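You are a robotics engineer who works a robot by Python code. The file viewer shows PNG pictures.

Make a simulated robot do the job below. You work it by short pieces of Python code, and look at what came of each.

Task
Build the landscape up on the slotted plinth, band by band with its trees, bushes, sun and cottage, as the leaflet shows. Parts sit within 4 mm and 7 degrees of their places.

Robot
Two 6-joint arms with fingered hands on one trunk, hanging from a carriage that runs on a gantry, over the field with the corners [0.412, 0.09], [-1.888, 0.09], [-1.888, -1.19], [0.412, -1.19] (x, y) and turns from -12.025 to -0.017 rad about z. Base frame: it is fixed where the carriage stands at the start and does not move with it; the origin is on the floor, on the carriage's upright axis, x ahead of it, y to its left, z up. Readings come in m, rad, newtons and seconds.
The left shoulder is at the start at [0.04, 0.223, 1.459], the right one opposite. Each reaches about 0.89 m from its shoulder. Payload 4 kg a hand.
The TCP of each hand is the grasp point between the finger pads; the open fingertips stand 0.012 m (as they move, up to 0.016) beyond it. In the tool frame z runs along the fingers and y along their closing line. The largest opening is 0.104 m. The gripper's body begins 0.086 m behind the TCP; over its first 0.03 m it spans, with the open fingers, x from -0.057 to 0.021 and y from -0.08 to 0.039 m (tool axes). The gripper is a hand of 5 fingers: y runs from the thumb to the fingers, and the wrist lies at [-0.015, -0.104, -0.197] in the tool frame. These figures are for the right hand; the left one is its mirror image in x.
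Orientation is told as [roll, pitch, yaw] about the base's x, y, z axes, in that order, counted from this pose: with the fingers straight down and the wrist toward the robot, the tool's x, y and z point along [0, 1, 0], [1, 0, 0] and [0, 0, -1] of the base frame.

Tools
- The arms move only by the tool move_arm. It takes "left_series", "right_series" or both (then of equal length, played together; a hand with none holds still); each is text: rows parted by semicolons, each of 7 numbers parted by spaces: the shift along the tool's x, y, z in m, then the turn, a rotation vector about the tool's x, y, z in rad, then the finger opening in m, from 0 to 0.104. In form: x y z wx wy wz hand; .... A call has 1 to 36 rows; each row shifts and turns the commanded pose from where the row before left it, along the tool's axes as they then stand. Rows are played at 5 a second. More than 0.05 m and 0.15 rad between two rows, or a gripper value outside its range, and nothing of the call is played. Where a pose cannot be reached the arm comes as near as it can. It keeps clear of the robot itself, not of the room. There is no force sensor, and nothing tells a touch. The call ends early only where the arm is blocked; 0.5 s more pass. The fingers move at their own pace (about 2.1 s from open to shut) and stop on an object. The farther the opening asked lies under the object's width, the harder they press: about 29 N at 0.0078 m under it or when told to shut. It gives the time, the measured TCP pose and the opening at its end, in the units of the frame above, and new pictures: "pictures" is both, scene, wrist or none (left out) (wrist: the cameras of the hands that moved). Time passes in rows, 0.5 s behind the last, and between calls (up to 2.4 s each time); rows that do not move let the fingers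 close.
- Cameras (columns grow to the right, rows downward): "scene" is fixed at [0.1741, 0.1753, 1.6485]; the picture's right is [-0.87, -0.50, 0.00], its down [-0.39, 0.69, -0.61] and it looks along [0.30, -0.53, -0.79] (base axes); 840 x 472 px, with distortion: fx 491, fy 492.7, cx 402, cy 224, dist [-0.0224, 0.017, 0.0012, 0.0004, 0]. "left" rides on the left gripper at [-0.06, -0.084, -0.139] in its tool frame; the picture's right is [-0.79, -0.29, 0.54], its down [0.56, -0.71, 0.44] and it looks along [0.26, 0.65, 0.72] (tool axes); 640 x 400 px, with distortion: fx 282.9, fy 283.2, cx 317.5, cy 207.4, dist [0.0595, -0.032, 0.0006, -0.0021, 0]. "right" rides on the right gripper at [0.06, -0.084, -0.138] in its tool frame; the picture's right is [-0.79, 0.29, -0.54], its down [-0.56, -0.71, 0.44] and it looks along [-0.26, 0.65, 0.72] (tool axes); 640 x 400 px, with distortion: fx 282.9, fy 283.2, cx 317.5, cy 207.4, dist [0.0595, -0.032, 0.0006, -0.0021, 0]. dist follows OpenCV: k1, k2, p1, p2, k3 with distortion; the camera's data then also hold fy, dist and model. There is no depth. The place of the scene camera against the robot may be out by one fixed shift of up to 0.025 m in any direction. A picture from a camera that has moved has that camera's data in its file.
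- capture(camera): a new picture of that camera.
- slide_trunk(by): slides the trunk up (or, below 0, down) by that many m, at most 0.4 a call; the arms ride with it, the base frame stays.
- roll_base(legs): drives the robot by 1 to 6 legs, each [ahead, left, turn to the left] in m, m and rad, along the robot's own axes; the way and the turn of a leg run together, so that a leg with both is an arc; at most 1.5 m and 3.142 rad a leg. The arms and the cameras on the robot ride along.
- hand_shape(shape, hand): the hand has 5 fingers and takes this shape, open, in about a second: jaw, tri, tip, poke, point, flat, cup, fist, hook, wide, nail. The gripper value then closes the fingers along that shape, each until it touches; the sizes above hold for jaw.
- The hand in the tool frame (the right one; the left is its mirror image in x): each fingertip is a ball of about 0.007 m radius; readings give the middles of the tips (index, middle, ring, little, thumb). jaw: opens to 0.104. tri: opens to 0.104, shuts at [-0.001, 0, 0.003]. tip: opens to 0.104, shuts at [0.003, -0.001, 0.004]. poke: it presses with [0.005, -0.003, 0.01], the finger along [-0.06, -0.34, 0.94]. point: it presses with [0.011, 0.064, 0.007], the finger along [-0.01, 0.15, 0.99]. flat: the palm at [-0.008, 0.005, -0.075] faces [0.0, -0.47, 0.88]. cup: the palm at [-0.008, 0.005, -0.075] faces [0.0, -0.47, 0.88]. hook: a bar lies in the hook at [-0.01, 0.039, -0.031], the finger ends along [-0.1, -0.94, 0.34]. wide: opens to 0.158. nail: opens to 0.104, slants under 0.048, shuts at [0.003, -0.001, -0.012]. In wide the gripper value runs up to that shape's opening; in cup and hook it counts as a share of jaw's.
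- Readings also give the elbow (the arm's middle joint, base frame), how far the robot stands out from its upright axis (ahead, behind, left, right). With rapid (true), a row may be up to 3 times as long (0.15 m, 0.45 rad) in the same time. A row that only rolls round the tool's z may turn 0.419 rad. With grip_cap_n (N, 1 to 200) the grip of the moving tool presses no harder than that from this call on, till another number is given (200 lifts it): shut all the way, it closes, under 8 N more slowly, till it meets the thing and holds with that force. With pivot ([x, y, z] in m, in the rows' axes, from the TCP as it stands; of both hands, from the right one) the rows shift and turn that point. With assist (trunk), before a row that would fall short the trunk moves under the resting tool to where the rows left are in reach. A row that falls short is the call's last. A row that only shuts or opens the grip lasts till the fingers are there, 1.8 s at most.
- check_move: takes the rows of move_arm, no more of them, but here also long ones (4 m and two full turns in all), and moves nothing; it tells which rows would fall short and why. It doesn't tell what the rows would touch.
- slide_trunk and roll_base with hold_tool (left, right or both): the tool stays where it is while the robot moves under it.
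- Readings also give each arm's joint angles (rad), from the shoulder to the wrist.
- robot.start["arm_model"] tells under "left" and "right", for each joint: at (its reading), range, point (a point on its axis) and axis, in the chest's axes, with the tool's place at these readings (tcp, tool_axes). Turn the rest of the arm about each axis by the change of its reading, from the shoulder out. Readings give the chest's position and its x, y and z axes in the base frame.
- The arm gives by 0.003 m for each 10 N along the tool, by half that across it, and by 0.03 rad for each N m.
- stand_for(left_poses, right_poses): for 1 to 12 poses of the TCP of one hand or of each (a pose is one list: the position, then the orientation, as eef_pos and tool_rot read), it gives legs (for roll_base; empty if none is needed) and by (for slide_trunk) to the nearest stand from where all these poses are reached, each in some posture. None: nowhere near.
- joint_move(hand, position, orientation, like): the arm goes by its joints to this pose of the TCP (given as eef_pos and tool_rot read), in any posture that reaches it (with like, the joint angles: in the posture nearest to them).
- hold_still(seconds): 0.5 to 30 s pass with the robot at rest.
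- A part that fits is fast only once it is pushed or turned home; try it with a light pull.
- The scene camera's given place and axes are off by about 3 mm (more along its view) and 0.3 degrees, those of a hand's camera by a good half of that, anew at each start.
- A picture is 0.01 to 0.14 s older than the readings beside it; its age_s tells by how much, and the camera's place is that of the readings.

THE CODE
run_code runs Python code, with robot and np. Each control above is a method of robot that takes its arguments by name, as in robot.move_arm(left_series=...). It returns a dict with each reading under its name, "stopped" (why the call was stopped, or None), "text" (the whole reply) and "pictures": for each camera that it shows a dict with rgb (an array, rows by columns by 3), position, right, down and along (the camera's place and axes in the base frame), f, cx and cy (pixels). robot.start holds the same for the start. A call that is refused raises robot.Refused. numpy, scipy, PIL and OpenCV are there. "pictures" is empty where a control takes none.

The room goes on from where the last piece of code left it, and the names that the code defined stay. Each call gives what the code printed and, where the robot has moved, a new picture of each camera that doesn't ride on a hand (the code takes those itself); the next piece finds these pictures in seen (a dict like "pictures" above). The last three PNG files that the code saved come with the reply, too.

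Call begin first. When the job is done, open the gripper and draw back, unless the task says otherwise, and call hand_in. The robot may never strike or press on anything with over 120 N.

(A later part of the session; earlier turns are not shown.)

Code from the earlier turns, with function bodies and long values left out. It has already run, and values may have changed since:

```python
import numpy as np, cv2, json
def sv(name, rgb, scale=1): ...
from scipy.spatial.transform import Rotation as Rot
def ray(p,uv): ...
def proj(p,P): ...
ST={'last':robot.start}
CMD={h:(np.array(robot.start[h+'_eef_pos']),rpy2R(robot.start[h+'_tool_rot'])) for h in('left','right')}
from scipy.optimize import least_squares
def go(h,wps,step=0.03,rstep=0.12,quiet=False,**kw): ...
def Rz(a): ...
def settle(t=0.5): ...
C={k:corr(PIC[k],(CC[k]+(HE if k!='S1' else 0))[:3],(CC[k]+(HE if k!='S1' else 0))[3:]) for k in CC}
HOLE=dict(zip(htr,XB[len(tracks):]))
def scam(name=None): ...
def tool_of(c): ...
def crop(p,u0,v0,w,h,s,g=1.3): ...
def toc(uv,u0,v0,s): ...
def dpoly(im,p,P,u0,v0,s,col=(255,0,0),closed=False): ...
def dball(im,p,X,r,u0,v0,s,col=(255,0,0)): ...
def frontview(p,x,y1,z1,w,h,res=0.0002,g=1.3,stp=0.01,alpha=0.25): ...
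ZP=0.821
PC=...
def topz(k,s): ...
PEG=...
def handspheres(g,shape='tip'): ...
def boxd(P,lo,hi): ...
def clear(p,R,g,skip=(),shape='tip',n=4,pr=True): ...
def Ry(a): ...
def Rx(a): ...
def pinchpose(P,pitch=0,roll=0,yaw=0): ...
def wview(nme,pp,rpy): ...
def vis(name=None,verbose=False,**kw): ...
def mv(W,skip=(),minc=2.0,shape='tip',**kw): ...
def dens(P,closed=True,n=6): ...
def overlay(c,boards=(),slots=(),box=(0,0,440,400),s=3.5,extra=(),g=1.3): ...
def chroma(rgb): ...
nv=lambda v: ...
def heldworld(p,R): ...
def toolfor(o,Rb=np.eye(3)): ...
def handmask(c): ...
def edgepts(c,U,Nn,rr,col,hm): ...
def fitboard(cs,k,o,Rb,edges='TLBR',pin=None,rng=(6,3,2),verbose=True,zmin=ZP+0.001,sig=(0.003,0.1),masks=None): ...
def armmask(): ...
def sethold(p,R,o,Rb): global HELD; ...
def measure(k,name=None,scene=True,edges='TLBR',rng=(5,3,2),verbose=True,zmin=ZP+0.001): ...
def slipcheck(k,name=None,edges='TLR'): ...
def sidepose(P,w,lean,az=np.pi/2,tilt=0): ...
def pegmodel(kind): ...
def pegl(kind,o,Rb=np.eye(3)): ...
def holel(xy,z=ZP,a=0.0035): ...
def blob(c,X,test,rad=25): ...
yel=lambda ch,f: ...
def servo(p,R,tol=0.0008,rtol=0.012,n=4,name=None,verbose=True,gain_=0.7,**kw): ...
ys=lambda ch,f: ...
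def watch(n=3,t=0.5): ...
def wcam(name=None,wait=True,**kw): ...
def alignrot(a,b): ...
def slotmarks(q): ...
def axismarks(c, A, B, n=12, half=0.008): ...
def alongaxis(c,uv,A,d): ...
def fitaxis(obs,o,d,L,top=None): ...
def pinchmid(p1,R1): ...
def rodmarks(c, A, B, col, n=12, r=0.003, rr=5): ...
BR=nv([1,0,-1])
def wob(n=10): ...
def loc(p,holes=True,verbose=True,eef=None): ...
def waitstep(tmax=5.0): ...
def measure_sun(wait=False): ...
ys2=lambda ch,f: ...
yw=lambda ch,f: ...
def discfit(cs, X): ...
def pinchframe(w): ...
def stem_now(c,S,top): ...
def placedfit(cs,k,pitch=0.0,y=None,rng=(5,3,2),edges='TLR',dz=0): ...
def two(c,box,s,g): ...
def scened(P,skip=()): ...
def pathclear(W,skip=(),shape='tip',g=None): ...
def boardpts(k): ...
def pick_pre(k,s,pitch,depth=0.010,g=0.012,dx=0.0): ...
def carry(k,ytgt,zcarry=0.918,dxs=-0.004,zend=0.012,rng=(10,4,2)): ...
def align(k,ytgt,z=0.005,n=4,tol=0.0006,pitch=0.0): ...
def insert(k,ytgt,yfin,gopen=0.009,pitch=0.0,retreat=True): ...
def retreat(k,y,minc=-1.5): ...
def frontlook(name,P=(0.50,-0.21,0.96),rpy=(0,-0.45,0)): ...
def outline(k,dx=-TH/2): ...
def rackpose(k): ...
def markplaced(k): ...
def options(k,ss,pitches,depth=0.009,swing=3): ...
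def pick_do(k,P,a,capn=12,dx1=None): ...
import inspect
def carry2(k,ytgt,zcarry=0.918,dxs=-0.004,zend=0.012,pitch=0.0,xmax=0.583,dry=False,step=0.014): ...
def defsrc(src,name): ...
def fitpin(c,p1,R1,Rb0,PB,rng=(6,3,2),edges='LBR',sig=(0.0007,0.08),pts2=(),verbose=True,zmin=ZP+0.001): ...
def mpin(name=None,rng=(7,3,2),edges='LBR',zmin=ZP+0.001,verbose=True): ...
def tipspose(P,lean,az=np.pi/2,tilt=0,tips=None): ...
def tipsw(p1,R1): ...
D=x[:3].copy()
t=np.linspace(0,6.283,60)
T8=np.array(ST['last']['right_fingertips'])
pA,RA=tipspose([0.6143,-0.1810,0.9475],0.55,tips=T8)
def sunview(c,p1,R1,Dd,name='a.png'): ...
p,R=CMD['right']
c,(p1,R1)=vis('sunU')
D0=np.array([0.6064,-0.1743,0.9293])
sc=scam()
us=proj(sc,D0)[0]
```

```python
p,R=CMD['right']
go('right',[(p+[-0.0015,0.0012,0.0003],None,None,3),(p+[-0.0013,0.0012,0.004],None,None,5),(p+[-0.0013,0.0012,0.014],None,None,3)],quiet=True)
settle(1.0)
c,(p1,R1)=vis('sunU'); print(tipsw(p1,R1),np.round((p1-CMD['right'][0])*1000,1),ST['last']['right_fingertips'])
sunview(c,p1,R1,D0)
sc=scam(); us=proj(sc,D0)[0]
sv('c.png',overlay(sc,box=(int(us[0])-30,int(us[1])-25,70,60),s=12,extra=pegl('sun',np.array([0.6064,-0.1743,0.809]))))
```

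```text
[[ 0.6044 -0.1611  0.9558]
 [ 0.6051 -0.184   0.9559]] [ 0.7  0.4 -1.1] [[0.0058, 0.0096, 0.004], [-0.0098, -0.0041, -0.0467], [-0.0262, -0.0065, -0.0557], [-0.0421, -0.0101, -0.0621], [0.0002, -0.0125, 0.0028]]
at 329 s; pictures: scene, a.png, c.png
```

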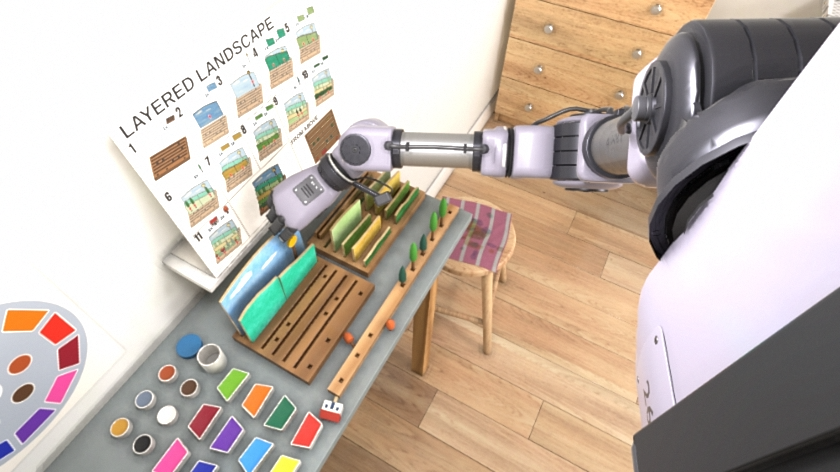

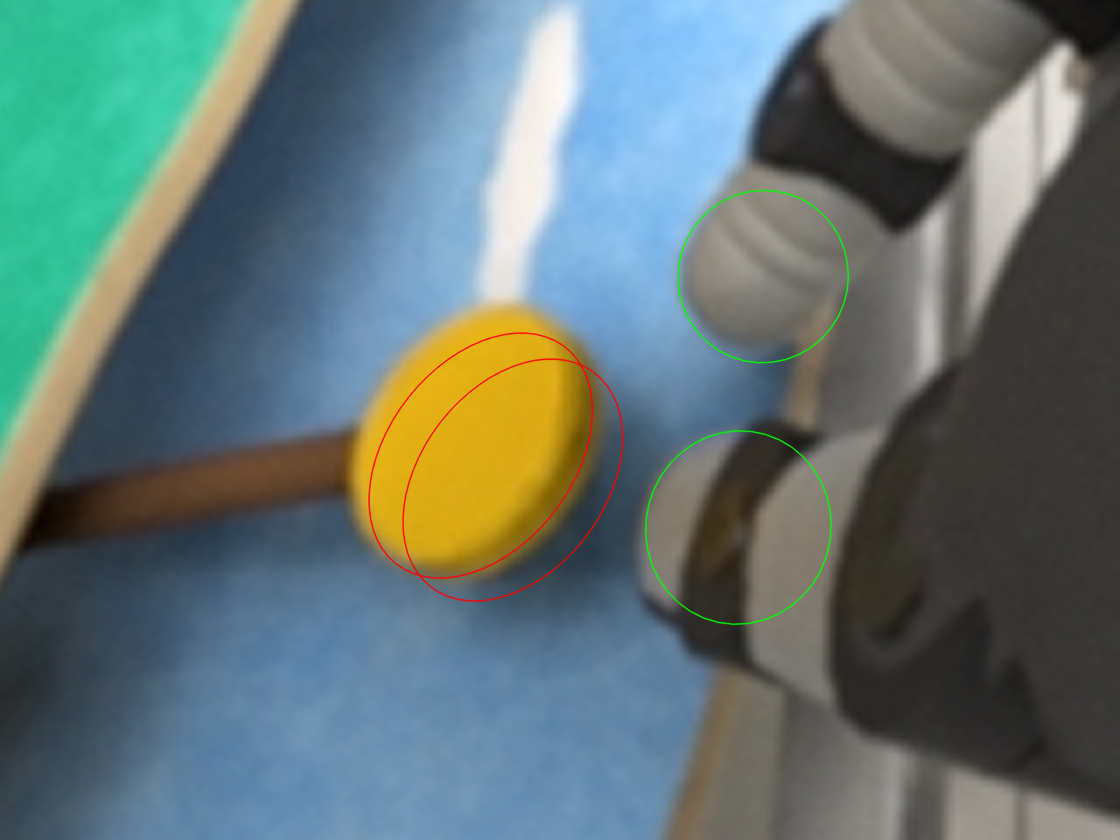

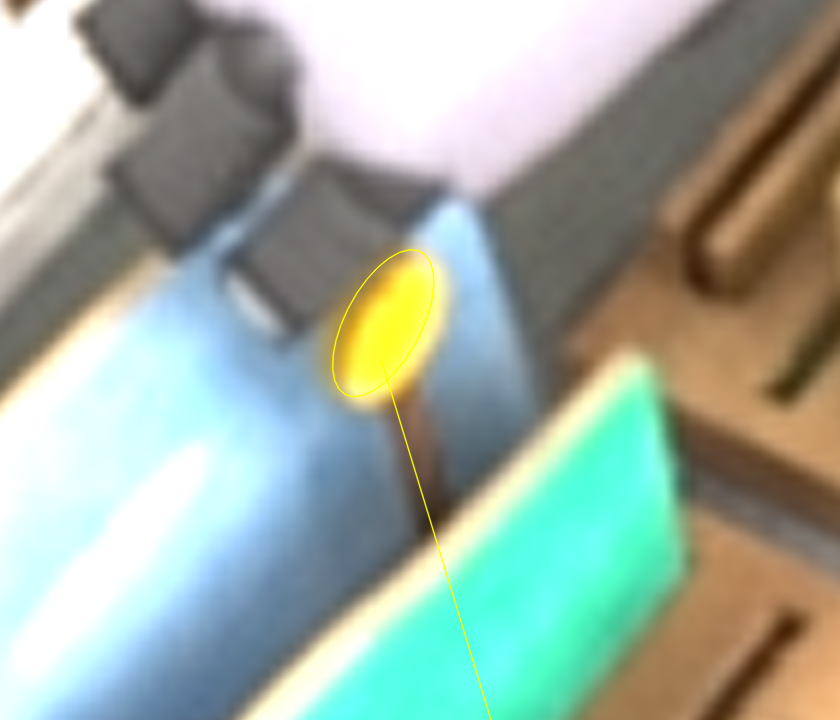

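```python
def discfit1(c,X,z=0.9292,verbose=True):
    f=c['rgb'].astype('f4')+3; ch=f/f.sum(2,keepdims=True); sgn=cv2.resize(ch[...,0]+ch[...,1]-2*ch[...,2],None,fx=4,fy=4,interpolation=cv2.INTER_CUBIC)
    u=proj(c,X)[0]; m=(sgn>0.36).astype('u1'); m=cv2.morphologyEx(m,cv2.MORPH_OPEN,np.ones((9,9))); nl,lab=cv2.connectedComponents(m); m=(lab==lab[int(u[1]*4),int(u[0]*4)]).astype('u1')
    q=(max(cv2.findContours(m,cv2.RETR_EXTERNAL,cv2.CHAIN_APPROX_NONE)[0],key=len)[:,0]+0.5)/4-0.5
    th=np.linspace(0,6.283,36,endpoint=False); Dn=np.c_[np.cos(th),np.sin(th)]; t=np.linspace(0,6.283,80)
    def f(x):
        Rb=Rz(x[2])@Ry((x[0]-0.6064)/0.115); P=np.vstack([np.c_[np.full(80,s*0.0026),x[3]*np.cos(t),x[3]*np.sin(t)] for s in(-1,1)])@Rb.T+[x[0],x[1],z]
        return (proj(c,P)@Dn.T).max(0)-(q@Dn.T).max(0)
    s=least_squares(f,np.r_[X[:2],0,0.0115],loss='soft_l1',f_scale=0.3,x_scale=[1e-3,1e-3,0.02,1e-3])
    if verbose: print('disc',s.x[:2],'yaw',np.degrees(s.x[2]).round(1),'r',s.x[3].round(4),'rms',np.sqrt((s.fun**2).mean()).round(2))
    return s.x
discfit1(C['sunV'],D); discfit1(C['sunU'],D0)
for i in range(3):
    c,(p1,R1)=vis('sunU2'); discfit1(c,D0)
```

```text
disc [ 0.6146 -0.182 ] yaw -4.8 r 0.0115 rms 0.76
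disc [ 0.6026 -0.1737] yaw -2.9 r 0.0115 rms 0.8
disc [ 0.6026 -0.1737] yaw -2.9 r 0.0115 rms 0.8
disc [ 0.6025 -0.1737] yaw -2.9 r 0.0115 rms 0.83
disc [ 0.6025 -0.1738] yaw -3.2 r 0.0115 rms 0.82
at 331 s; pictures: scene
```

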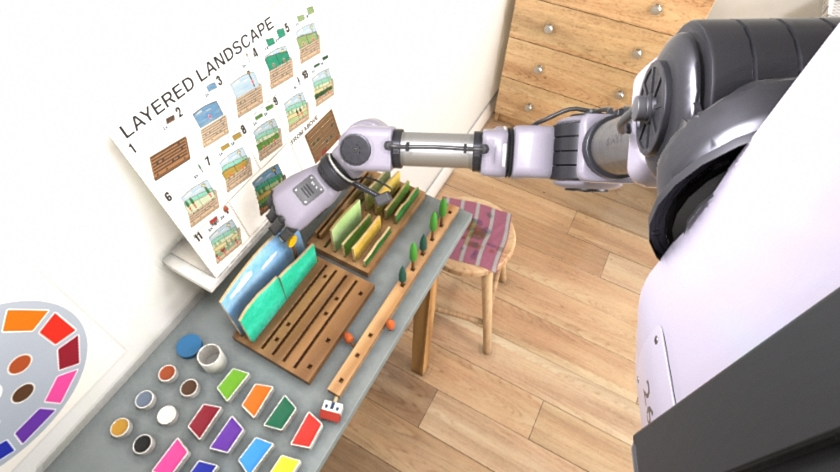

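```python
PEG['sun']['lean']=np.array([-0.033,0.005])
src=inspect.getsource(fitboard)
src=src.replace("masks=None,pts2=()):","masks=None,pts2=(),sigv=None):")
src=src.replace("x[0]/(sig[0] if pin is None else 0.0007),x[1:3]/sig[0],x[3:]/sig[1],ext(x)]","(x/np.array(sigv) if sigv is not None else np.r_[x[0]/(sig[0] if pin is None else 0.0007),x[1:3]/sig[0],x[3:]/sig[1]]),ext(x)]")
# priors must not be softened by the robust loss
src=src.replace("s=least_squares(f,x,loss='cauchy',f_scale=1.5,x_scale=[1e-3]*3+[1e-2]*3); x=s.x",
"""nr=sum(len(d[1]) for d in D)
        def g_(x):
            r=f(x); r[:nr]=np.sign(r[:nr])*1.5*np.sqrt(np.log1p((r[:nr]/1.5)**2)); return r
        s=least_squares(g_,x,x_scale=[1e-3]*3+[1e-2]*3) if sigv is not None else least_squares(f,x,loss='cauchy',f_scale=1.5,x_scale=[1e-3]*3+[1e-2]*3); x=s.x""")
defsrc(src,'fitboard')
def leanfit(cs,k,edges='TLR',rng=(5,3,2),pitch=None,verbose=True,upd=True):
    v=PC[k]; piv=np.array([*v['pos'],0.815]); Rb=Ry(v.get('lean',0) if pitch is None else pitch); o=piv+Rb@[0,0,-0.006]
    o,Rb=fitboard(cs,k,o,Rb,edges=edges,masks=armmask(),pin=piv,rng=rng,zmin=ZP+0.003,sigv=(0.0001,0.0005,0.0003,0.001,0.05,0.001),verbose=verbose)
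    if upd: v['lean']=Rot.from_matrix(Rb).as_rotvec()[1]
    return o,Rb
res_={kk:leanfit([C['sunU2'],C['tealR_in']],kk) for kk in('sky','tealL','tealR')}
sv('a.png',overlay(C['sunU2'],[(kk,*v) for kk,v in res_.items()],box=(60,0,400,400),s=3))
```

```text
fit sky {'T': (11, 0.19), 'L': (9, -0.14), 'R': (20, -0.41)} out 7
  fit sky {'T': (19, -0.21), 'L': (0, -1.32), 'R': (0, None)} out 11
  bottom [ 0.618  -0.1136  0.8091] rpy deg [-0.1  3.2  0.1] shift [ 0.  -1.1  0. ]
  fit tealL {'T': (15, 0.6), 'L': (24, 0.06), 'R': (1, -0.88)} out 14
  fit tealL {'T': (21, -0.0), 'L': (24, 0.02), 'R': (15, 0.34)} out 7
  bottom [ 0.5945 -0.0617  0.8085] rpy deg [0.  0.6 0. ] shift [ 0.1  0.2 -0.5]
  fit tealR {'T': (27, 0.22), 'L': (0, None), 'R': (16, -0.18)} out 1
  fit tealR {'T': (10, -0.5), 'L': (21, -0.11), 'R': (0, None)} out 1
  bottom [ 0.5947 -0.162   0.8087] rpy deg [-0.1 -2.2 -0. ] shift [ 0.   0.2 -0.3]
at 331 s; pictures: a.png
```

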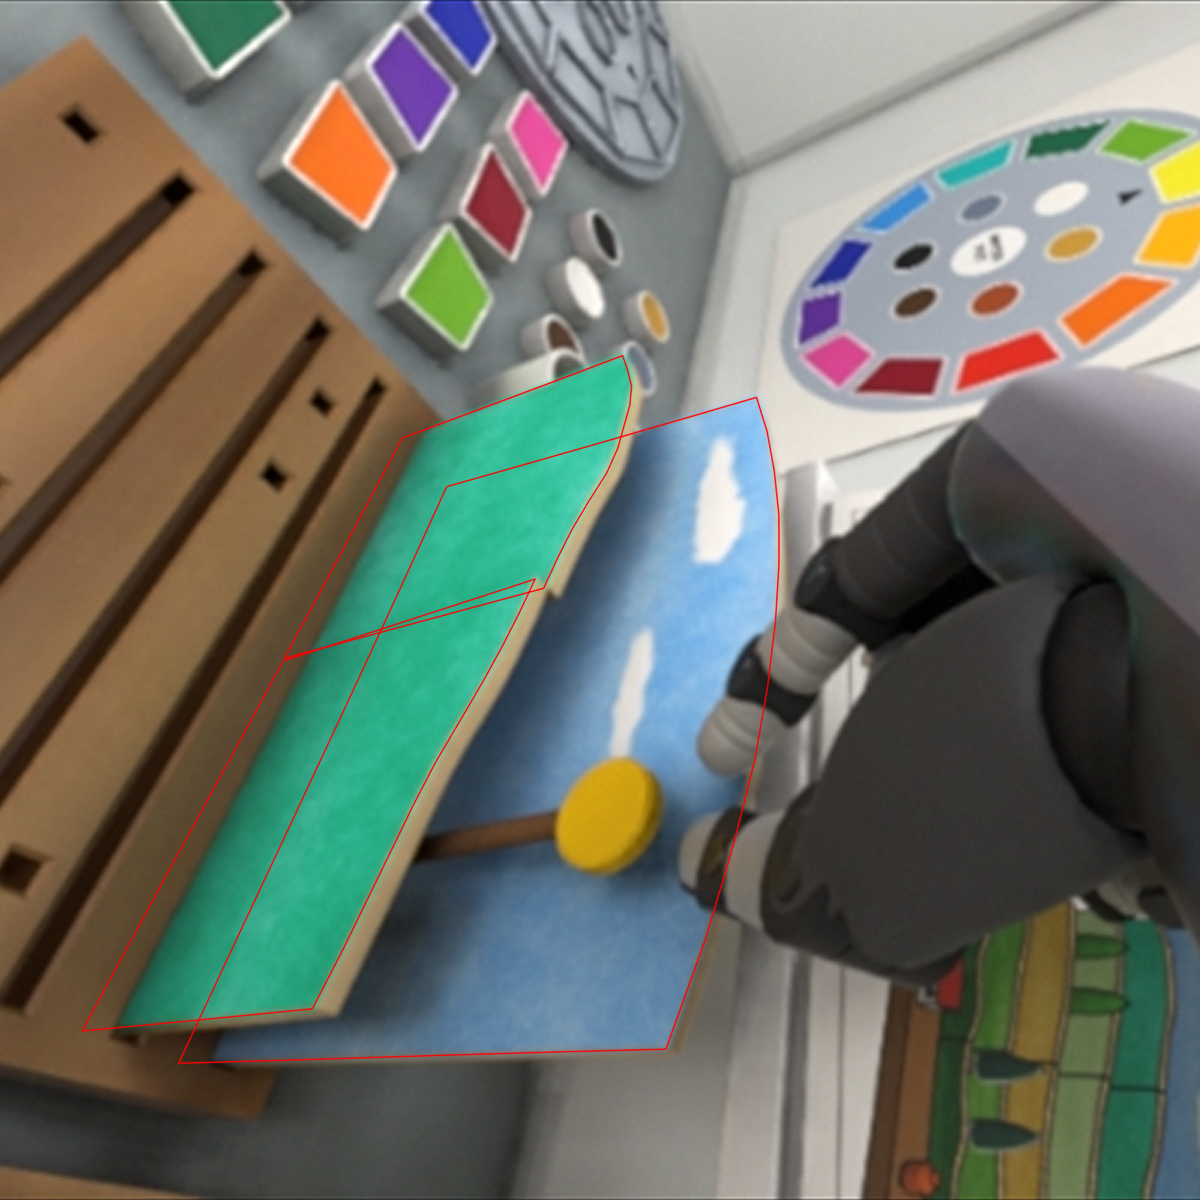

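```python
def tips_now(): return np.array(ST['last']['right_fingertips'])
T8=tips_now(); zt=float(topz('sky',0.011)); xs=0.6183+PC['sky']['lean']*(zt-0.815); print(zt,xs)
p,R=CMD['right']
W=[tipspose([0.600,-0.172,0.975],0.55,tips=T8),tipspose([xs-0.0005,-0.1125,0.975],0.55,tips=T8),tipspose([xs-0.0005,-0.1125,zt+0.0125],0.55,tips=T8)]
mv(W,step=0.012,quiet=True)
c=servo(*W[-1],tol=0.001,n=3); p1,R1=tool_of(c); print(tipsw(p1,R1))
o,Rb=leanfit([c],'sky',upd=False)
im=overlay(c,[('sky',o,Rb)],box=(200,170,180,160),s=6)
for t_ in tipsw(p1,R1): dball(im,c,t_,0.0075,200,170,6,(0,255,0))
sv('a.png',im)
```

```text
0.9525236180904522 0.6259979210626215
path clearance (4.1, 'sky', 'thumb0')
 servo 0 err mm [ 1.7 -0.4 -0.7] mrad [-1.   5.3 -0.6]
 servo 1 err mm [-0.9  0.7 -0.7] mrad [-0.9  3.6 -1.1]
 servo 2 err mm [ 0.1 -0.1  0.3] mrad [-1.   5.9 -0.7]
[[ 0.6256 -0.1012  0.9653]
 [ 0.6256 -0.124   0.9653]]
  fit sky {'T': (20, 0.1), 'L': (9, 0.04), 'R': (0, None)} out 1
  bottom [ 0.6179 -0.1128  0.8088] rpy deg [-0.   3.4  0. ] shift [ 0.  -0.3 -0.2]
at 337 s; pictures: scene, a.png
```

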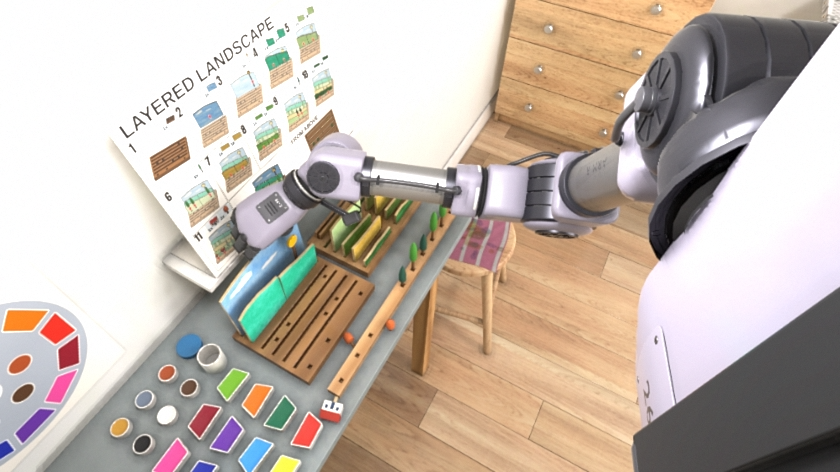

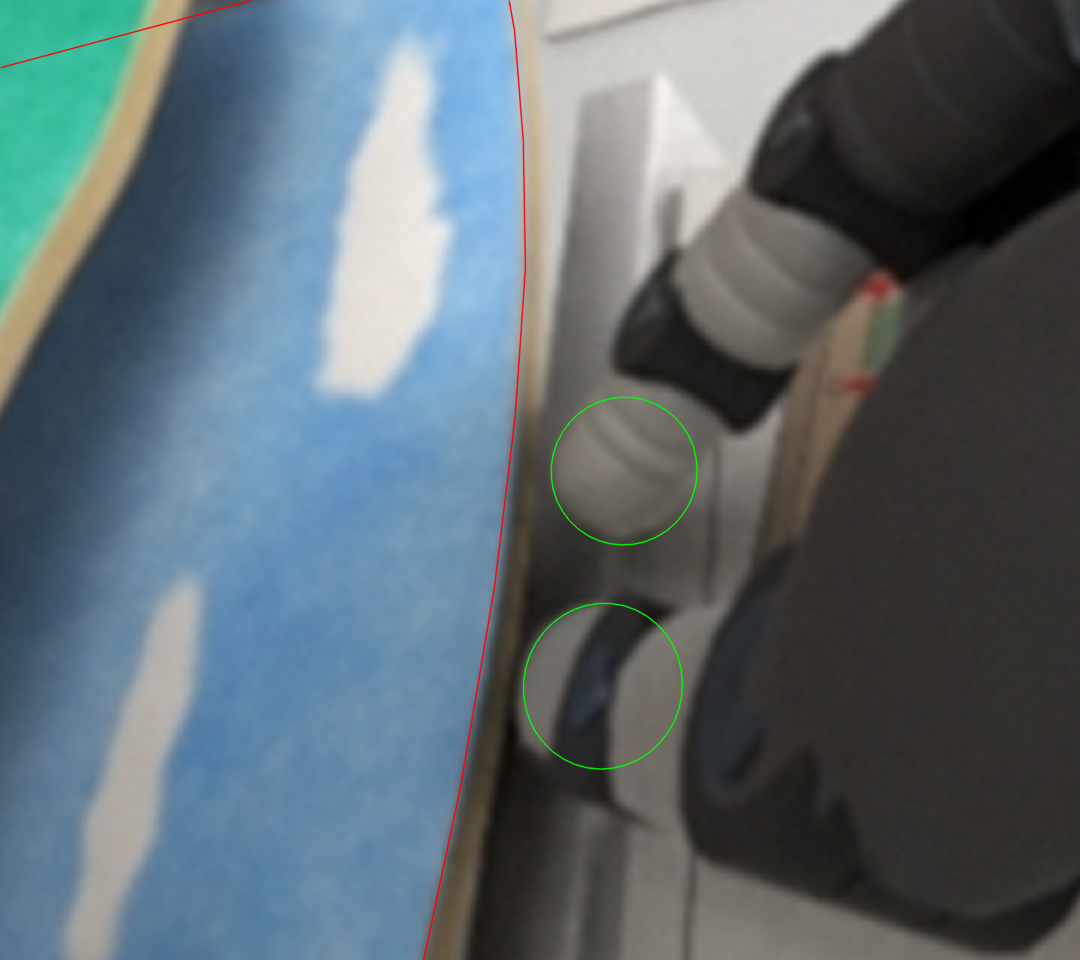

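```python
p,R=CMD['right']; t0=tips_now()
go('right',[(p+[0.0003,0,-0.0058],None,None,4)],quiet=True)
c,(p1,R1)=vis(); print(tipsw(p1,R1),np.round((p1-CMD['right'][0])*1000,1),np.round((tips_now()-t0)[[0,4]]*1000,1)); leanfit([c],'sky',upd=False)
p,R=CMD['right']
go('right',[(p+[-0.0072,0,0],None,None,7)],quiet=True)
c,(p1,R1)=vis(); print(tipsw(p1,R1),np.round((p1-CMD['right'][0])*1000,1),np.round((tips_now()-t0)[[0,4]]*1000,1))
o,Rb=leanfit([c],'sky',upd=False,pitch=0.015,rng=(8,4,2))
im=overlay(c,[('sky',o,Rb)],box=(200,170,180,160),s=6)
for t_ in tipsw(p1,R1): dball(im,c,t_,0.0075,200,170,6,(0,255,0))
sv('a.png',im)
```

```text
[[ 0.6272 -0.1009  0.9608]
 [ 0.6281 -0.1239  0.9619]] [1.3 0.3 1.3] [[ 0.   0.   0. ]
 [-1.3  0.2 -0.4]]
  fit sky {'T': (16, 0.09), 'L': (9, 0.07), 'R': (0, None)} out 3
  bottom [ 0.6179 -0.113   0.8088] rpy deg [-0.   3.6 -0. ] shift [ 0.  -0.5 -0.2]
[[ 0.6203 -0.1008  0.9617]
 [ 0.6206 -0.1232  0.9619]] [1.6 0.4 2.2] [[ 0.   0.   0. ]
 [-0.2  0.5  0.1]]
  fit sky {'T': (17, 0.14), 'L': (8, 0.1), 'R': (0, None)} out 1
  bottom [ 0.6182 -0.1129  0.8088] rpy deg [-0.   0.4  0. ] shift [-0.  -0.4 -0.2]
at 341 s; pictures: scene, a.png
```

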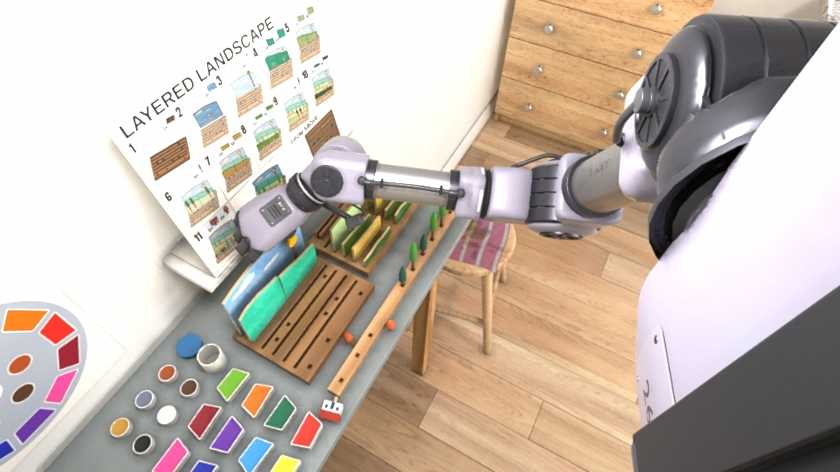

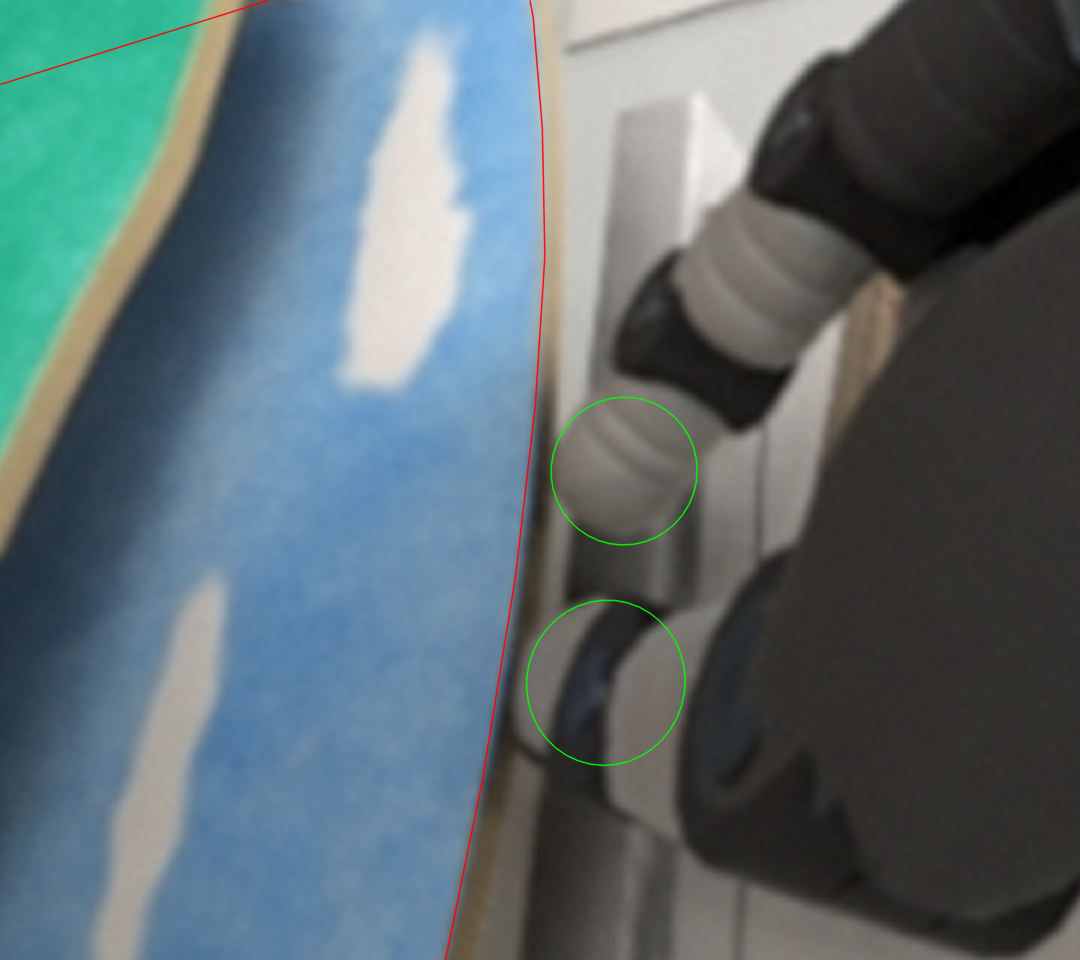

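```python
p,R=CMD['right']
go('right',[(p+[0.0008,0.0003,0.003],None,None,4),(p+[0.0008,0.0003,0.014],None,None,3)],quiet=True); settle(1.0)
PC['sky']['lean']=0.005
c,(p1,R1)=vis(); o,Rb=leanfit([c],'sky',rng=(8,4,2))
W=[tipspose([0.600,-0.15,0.975],0.55),tipspose([0.585,-0.174,0.962],0.55)]
mv(W,step=0.012,quiet=True)
c,(p1,R1)=vis('v1'); res_={kk:leanfit([c],kk) for kk in('sky','tealL','tealR')}; x=discfit1(c,np.array([0.6026,-0.1737,0.9292]))
sv('a.png',overlay(c,[(kk,*v) for kk,v in res_.items()],box=(60,0,400,400),s=3))
```

```text
fit sky {'T': (21, 0.18), 'L': (9, -0.0), 'R': (0, None)} out 2
  bottom [ 0.6184 -0.1125  0.8089] rpy deg [-0.  -1.1  0. ] shift [-0.  -0.  -0.1]
path clearance (12.8, 'sky', 'thumb0')
  fit sky {'T': (13, -0.05), 'L': (8, -0.09), 'R': (16, -0.14)} out 11
  bottom [ 0.6184 -0.1136  0.8091] rpy deg [-0.  -1.3  0. ] shift [ 0.  -1.1  0.1]
  fit tealL {'T': (25, 0.02), 'L': (24, 0.03), 'R': (0, None)} out 2
  bottom [ 0.5945 -0.0623  0.8091] rpy deg [-0.   0.2 -0. ] shift [ 0.  -0.4  0.1]
  fit tealR {'T': (27, -0.12), 'L': (0, None), 'R': (18, -0.04)} out 0
  bottom [ 0.5947 -0.1624  0.8091] rpy deg [-0.  -2.4  0. ] shift [ 0.  -0.2  0.1]
disc [ 0.6016 -0.1743] yaw -10.5 r 0.0122 rms 1.62
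at 346 s; pictures: scene, a.png
```

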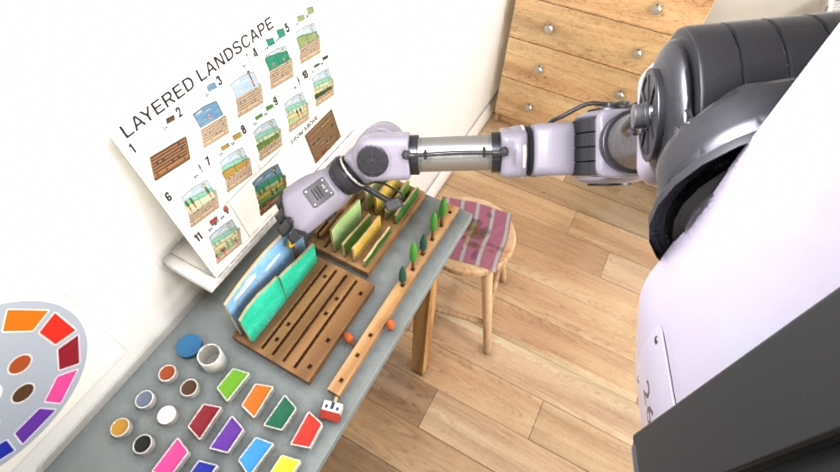

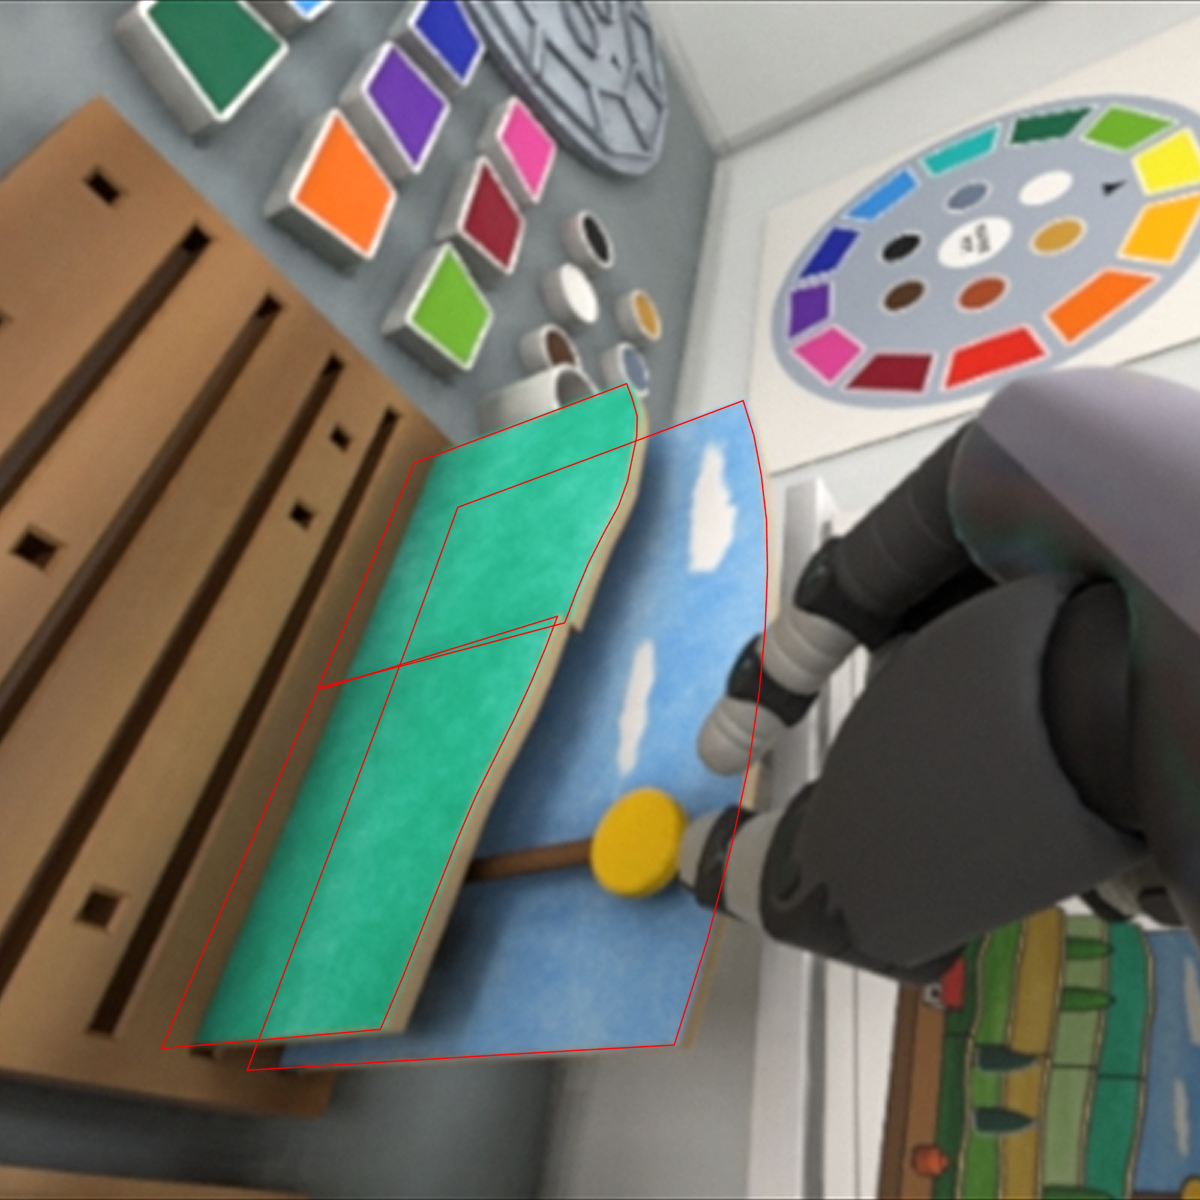

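```python
T8=tips_now(); sep=np.linalg.norm(T8[0]-T8[4])
def idxpose(P,lean=0.55): return tipspose(np.array(P)-[0,sep/2,0],lean,tips=T8)
W=[idxpose([0.583,-0.174,0.95]),idxpose([0.586,-0.174,0.930])]
mv(W,step=0.01,quiet=True)
c=servo(*idxpose([0.5895,-0.174,0.930]),tol=0.001,n=2); p1,R1=tool_of(c); print(tipsw(p1,R1))
sunview(c,p1,R1,np.array([0.6026,-0.1737,0.9292]))
```

```text
path clearance (7.0, 'sun', 'index0')
 servo 0 err mm [-0.3 -0.9 -0.1] mrad [-4.6  2.5 -5.1]
[[ 0.5893 -0.1749  0.9298]
 [ 0.5892 -0.1973  0.9299]]
at 349 s; pictures: scene, a.png
```

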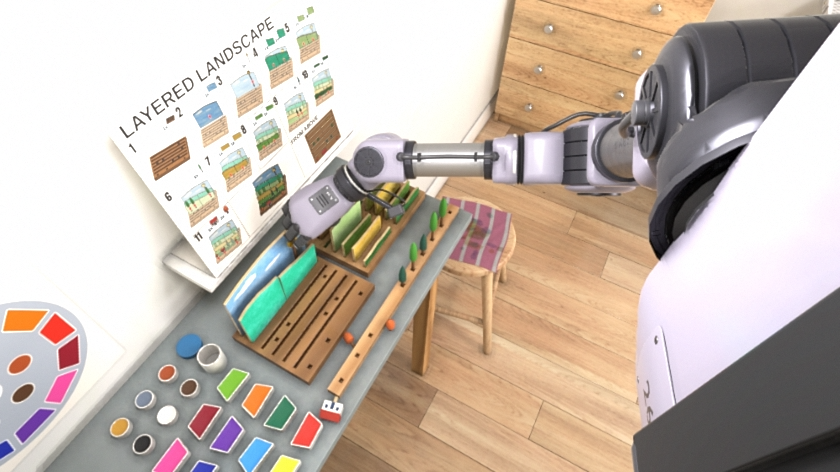

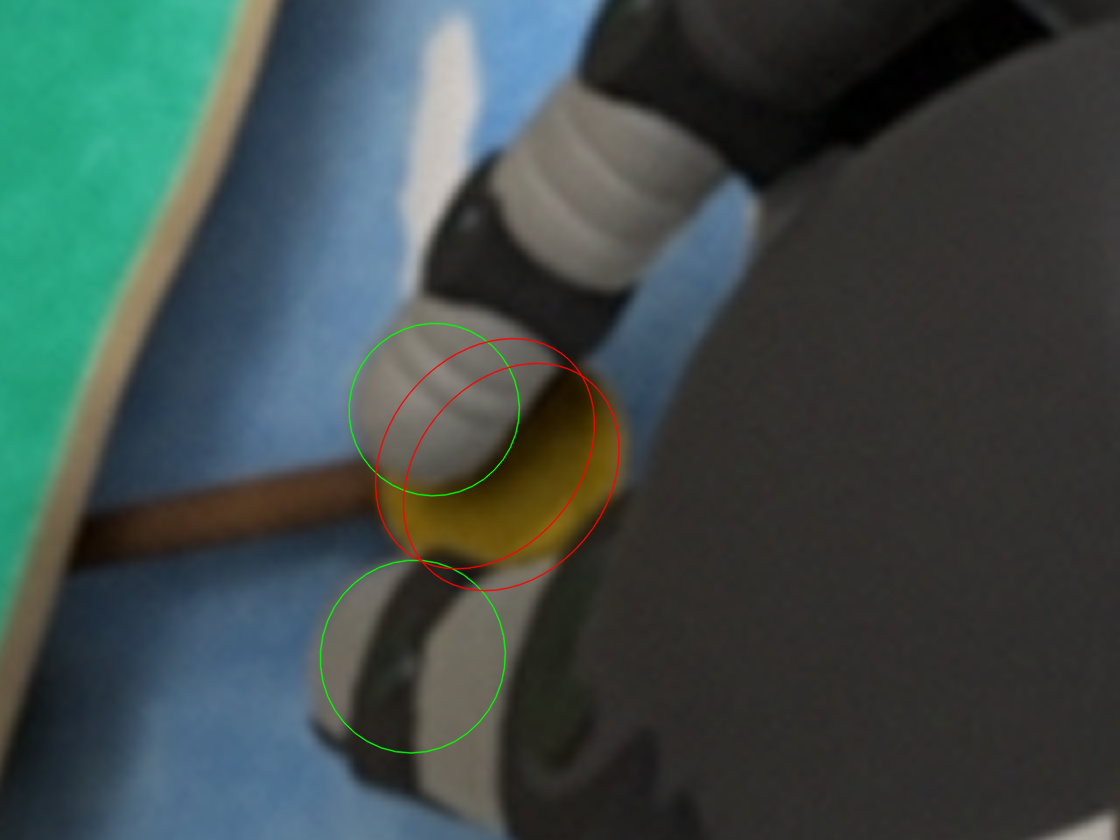

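```python
def stemtop(c,lean0):
    o=np.array([*HOLE['sun'][:2],0.815]); d=nv([*lean0,1]); m=rodmarks(c,o+d*0.07,o+d*0.097,BR,8,rr=8); out=[]
    for u_,w_ in m:
        O_,v_=ray(c,u_); t_=(lean0[1]*0.085+o[1]-O_[1])/v_[1]; P_=O_+v_*t_; out.append((P_[0]-o[0])/(P_[2]-0.815)*0.114)
    return np.round(np.array(out)*1000,1)
print(stemtop(c,(-0.033,0.005)))
p,R=CMD['right']
go('right',[(p+[0.006,0.0007,0],None,None,10)],quiet=True)
c,(p1,R1)=vis(); print(tipsw(p1,R1)); print(stemtop(c,(-0.01,0.005)))
sunview(c,p1,R1,D0)
```

```text
[-4.  -4.3 -4.2 -4.  -4.  -3.9 -3.8 -3.8]
[[ 0.5964 -0.1733  0.9306]
 [ 0.5963 -0.1957  0.9307]]
[5.1 5.2 5.1 4.9 5.1 5.2 5.3 5. ]
at 352 s; pictures: scene, a.png
```

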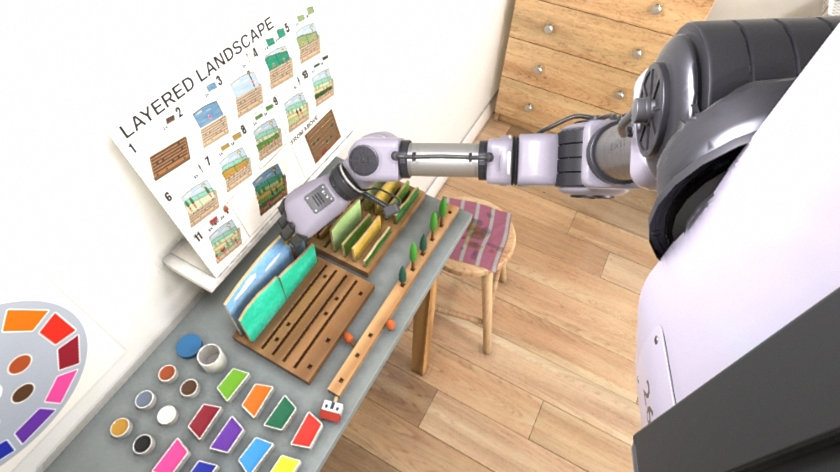

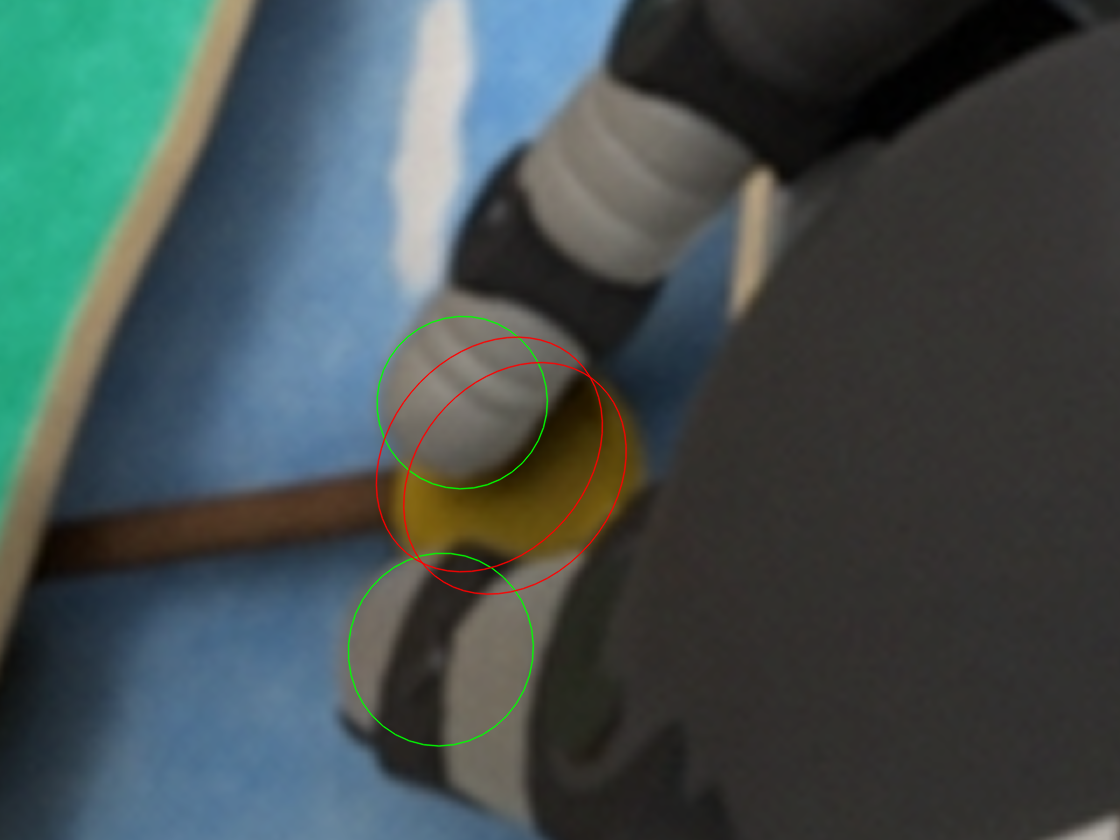

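```python
for i in range(2):
    c,(p1,R1)=vis(); print(stemtop(c,(0.03,0.005)))
p,R=CMD['right']
go('right',[(p+[-0.008,0,0],None,None,3),(p+[-0.008,0.01,0.032],None,None,3)],quiet=True)
mv([tipspose([0.605,-0.173,0.960],0.55)],quiet=True,step=0.01)
c,(p1,R1)=vis('v2'); x=discfit1(c,np.array([0.610,-0.174,0.9292])); o,Rb=leanfit([c],'sky')
sunview(c,p1,R1,D0)
```

```text
[5.2 5.3 5.  5.1 5.2 5.1 5.2 4.9]
[5.2 5.2 4.9 4.9 5.  5.2 5.1 4.9]
path clearance (6.0, 'sky', 'index0')
disc [ 0.6088 -0.1751] yaw -5.7 r 0.0115 rms 0.71
  fit sky {'T': (18, -0.08), 'L': (8, -0.01), 'R': (21, 0.01)} out 5
  bottom [ 0.6184 -0.1138  0.8091] rpy deg [-0.  -1.4  0. ] shift [ 0.  -1.3  0.1]
at 356 s; pictures: scene, a.png
```

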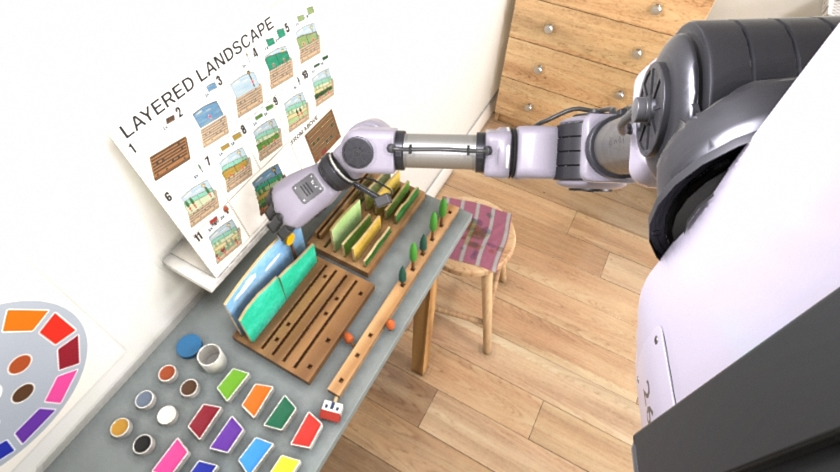

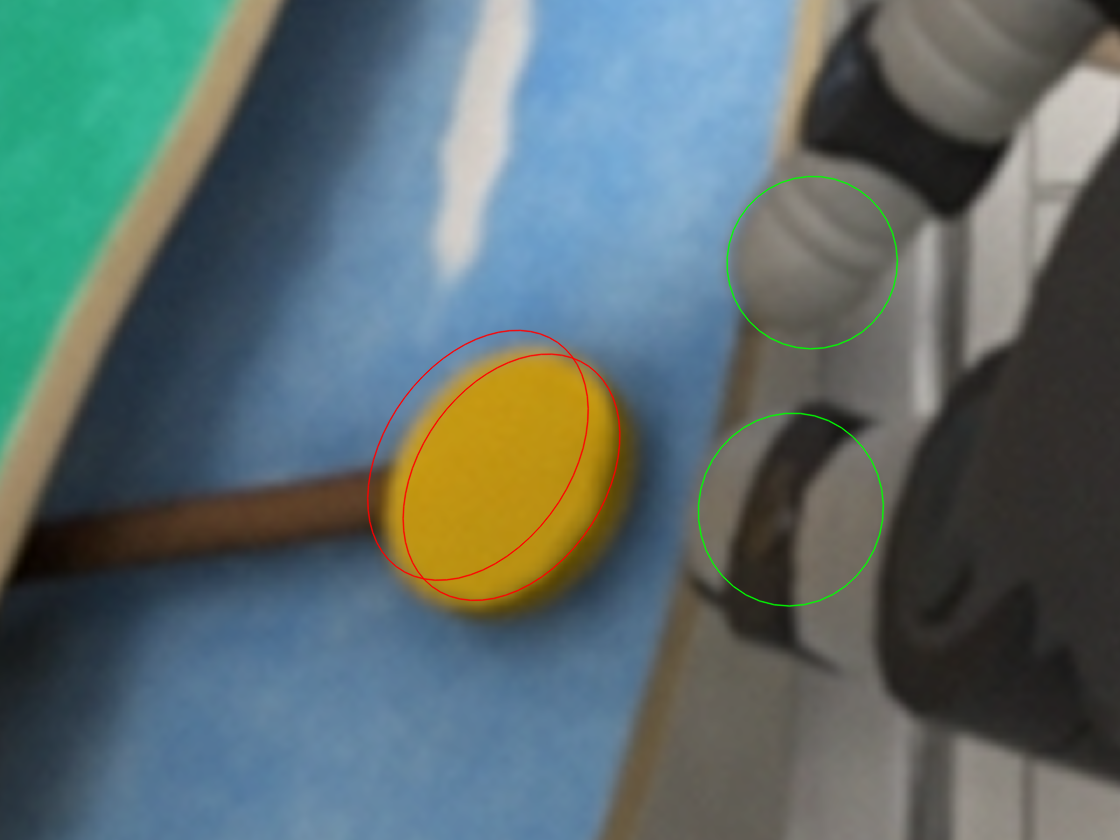

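```python
PEG['sun']['lean']=np.array([0.021,-0.007])
T8=tips_now()
W=[tipspose([0.57,-0.15,0.955],0.55),tipspose([0.572,-0.145,0.90],0.55),tipspose([0.576,-0.145,0.886],0.55)]
mv(W,step=0.012,quiet=True)
c=servo(*tipspose([0.5775,-0.145,0.886],0.55),tol=0.001,n=2); p1,R1=tool_of(c); print(tipsw(p1,R1)); leanfit([c],'tealR')
pT,RT=tipspose([0.5825,-0.145,0.886],0.55); clear(pT,RT,0.008)
go('right',[(pT,RT,None,7)],quiet=True)
c,(p1,R1)=vis(); print(tipsw(p1,R1)); o,Rb=leanfit([c],'tealR',pitch=-0.015)
sv('a.png',overlay(c,[('tealR',o,Rb)],box=(130,130,280,250),s=4))
```

```text
path clearance (4.5, 'tealR', 'thumb0')
 servo 0 err mm [0.7 0.6 0.3] mrad [ 7.6 -0.6  4.3]
[[ 0.5782 -0.1332  0.8864]
 [ 0.5783 -0.1556  0.8863]]
  fit tealR {'T': (12, 0.01), 'L': (0, -1.79), 'R': (0, None)} out 1
  bottom [ 0.5946 -0.1619  0.809 ] rpy deg [-0.  -1.9  0. ] shift [-0.   0.3  0. ]
[(-1.4, 'tealR', 'thumb0'), (2.5, 'sky', 'little1'), (10.4, 'sun', 'little0'), (14.1, 'tealL', 'index0')]
[[ 0.5828 -0.1333  0.8855]
 [ 0.5829 -0.1557  0.8855]]
  fit tealR {'T': (12, -0.07), 'L': (0, -1.04), 'R': (0, None)} out 1
  bottom [ 0.5944 -0.1618  0.8091] rpy deg [-0.  -0.2  0. ] shift [-0.   0.4  0.1]
at 362 s; pictures: scene, a.png
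```

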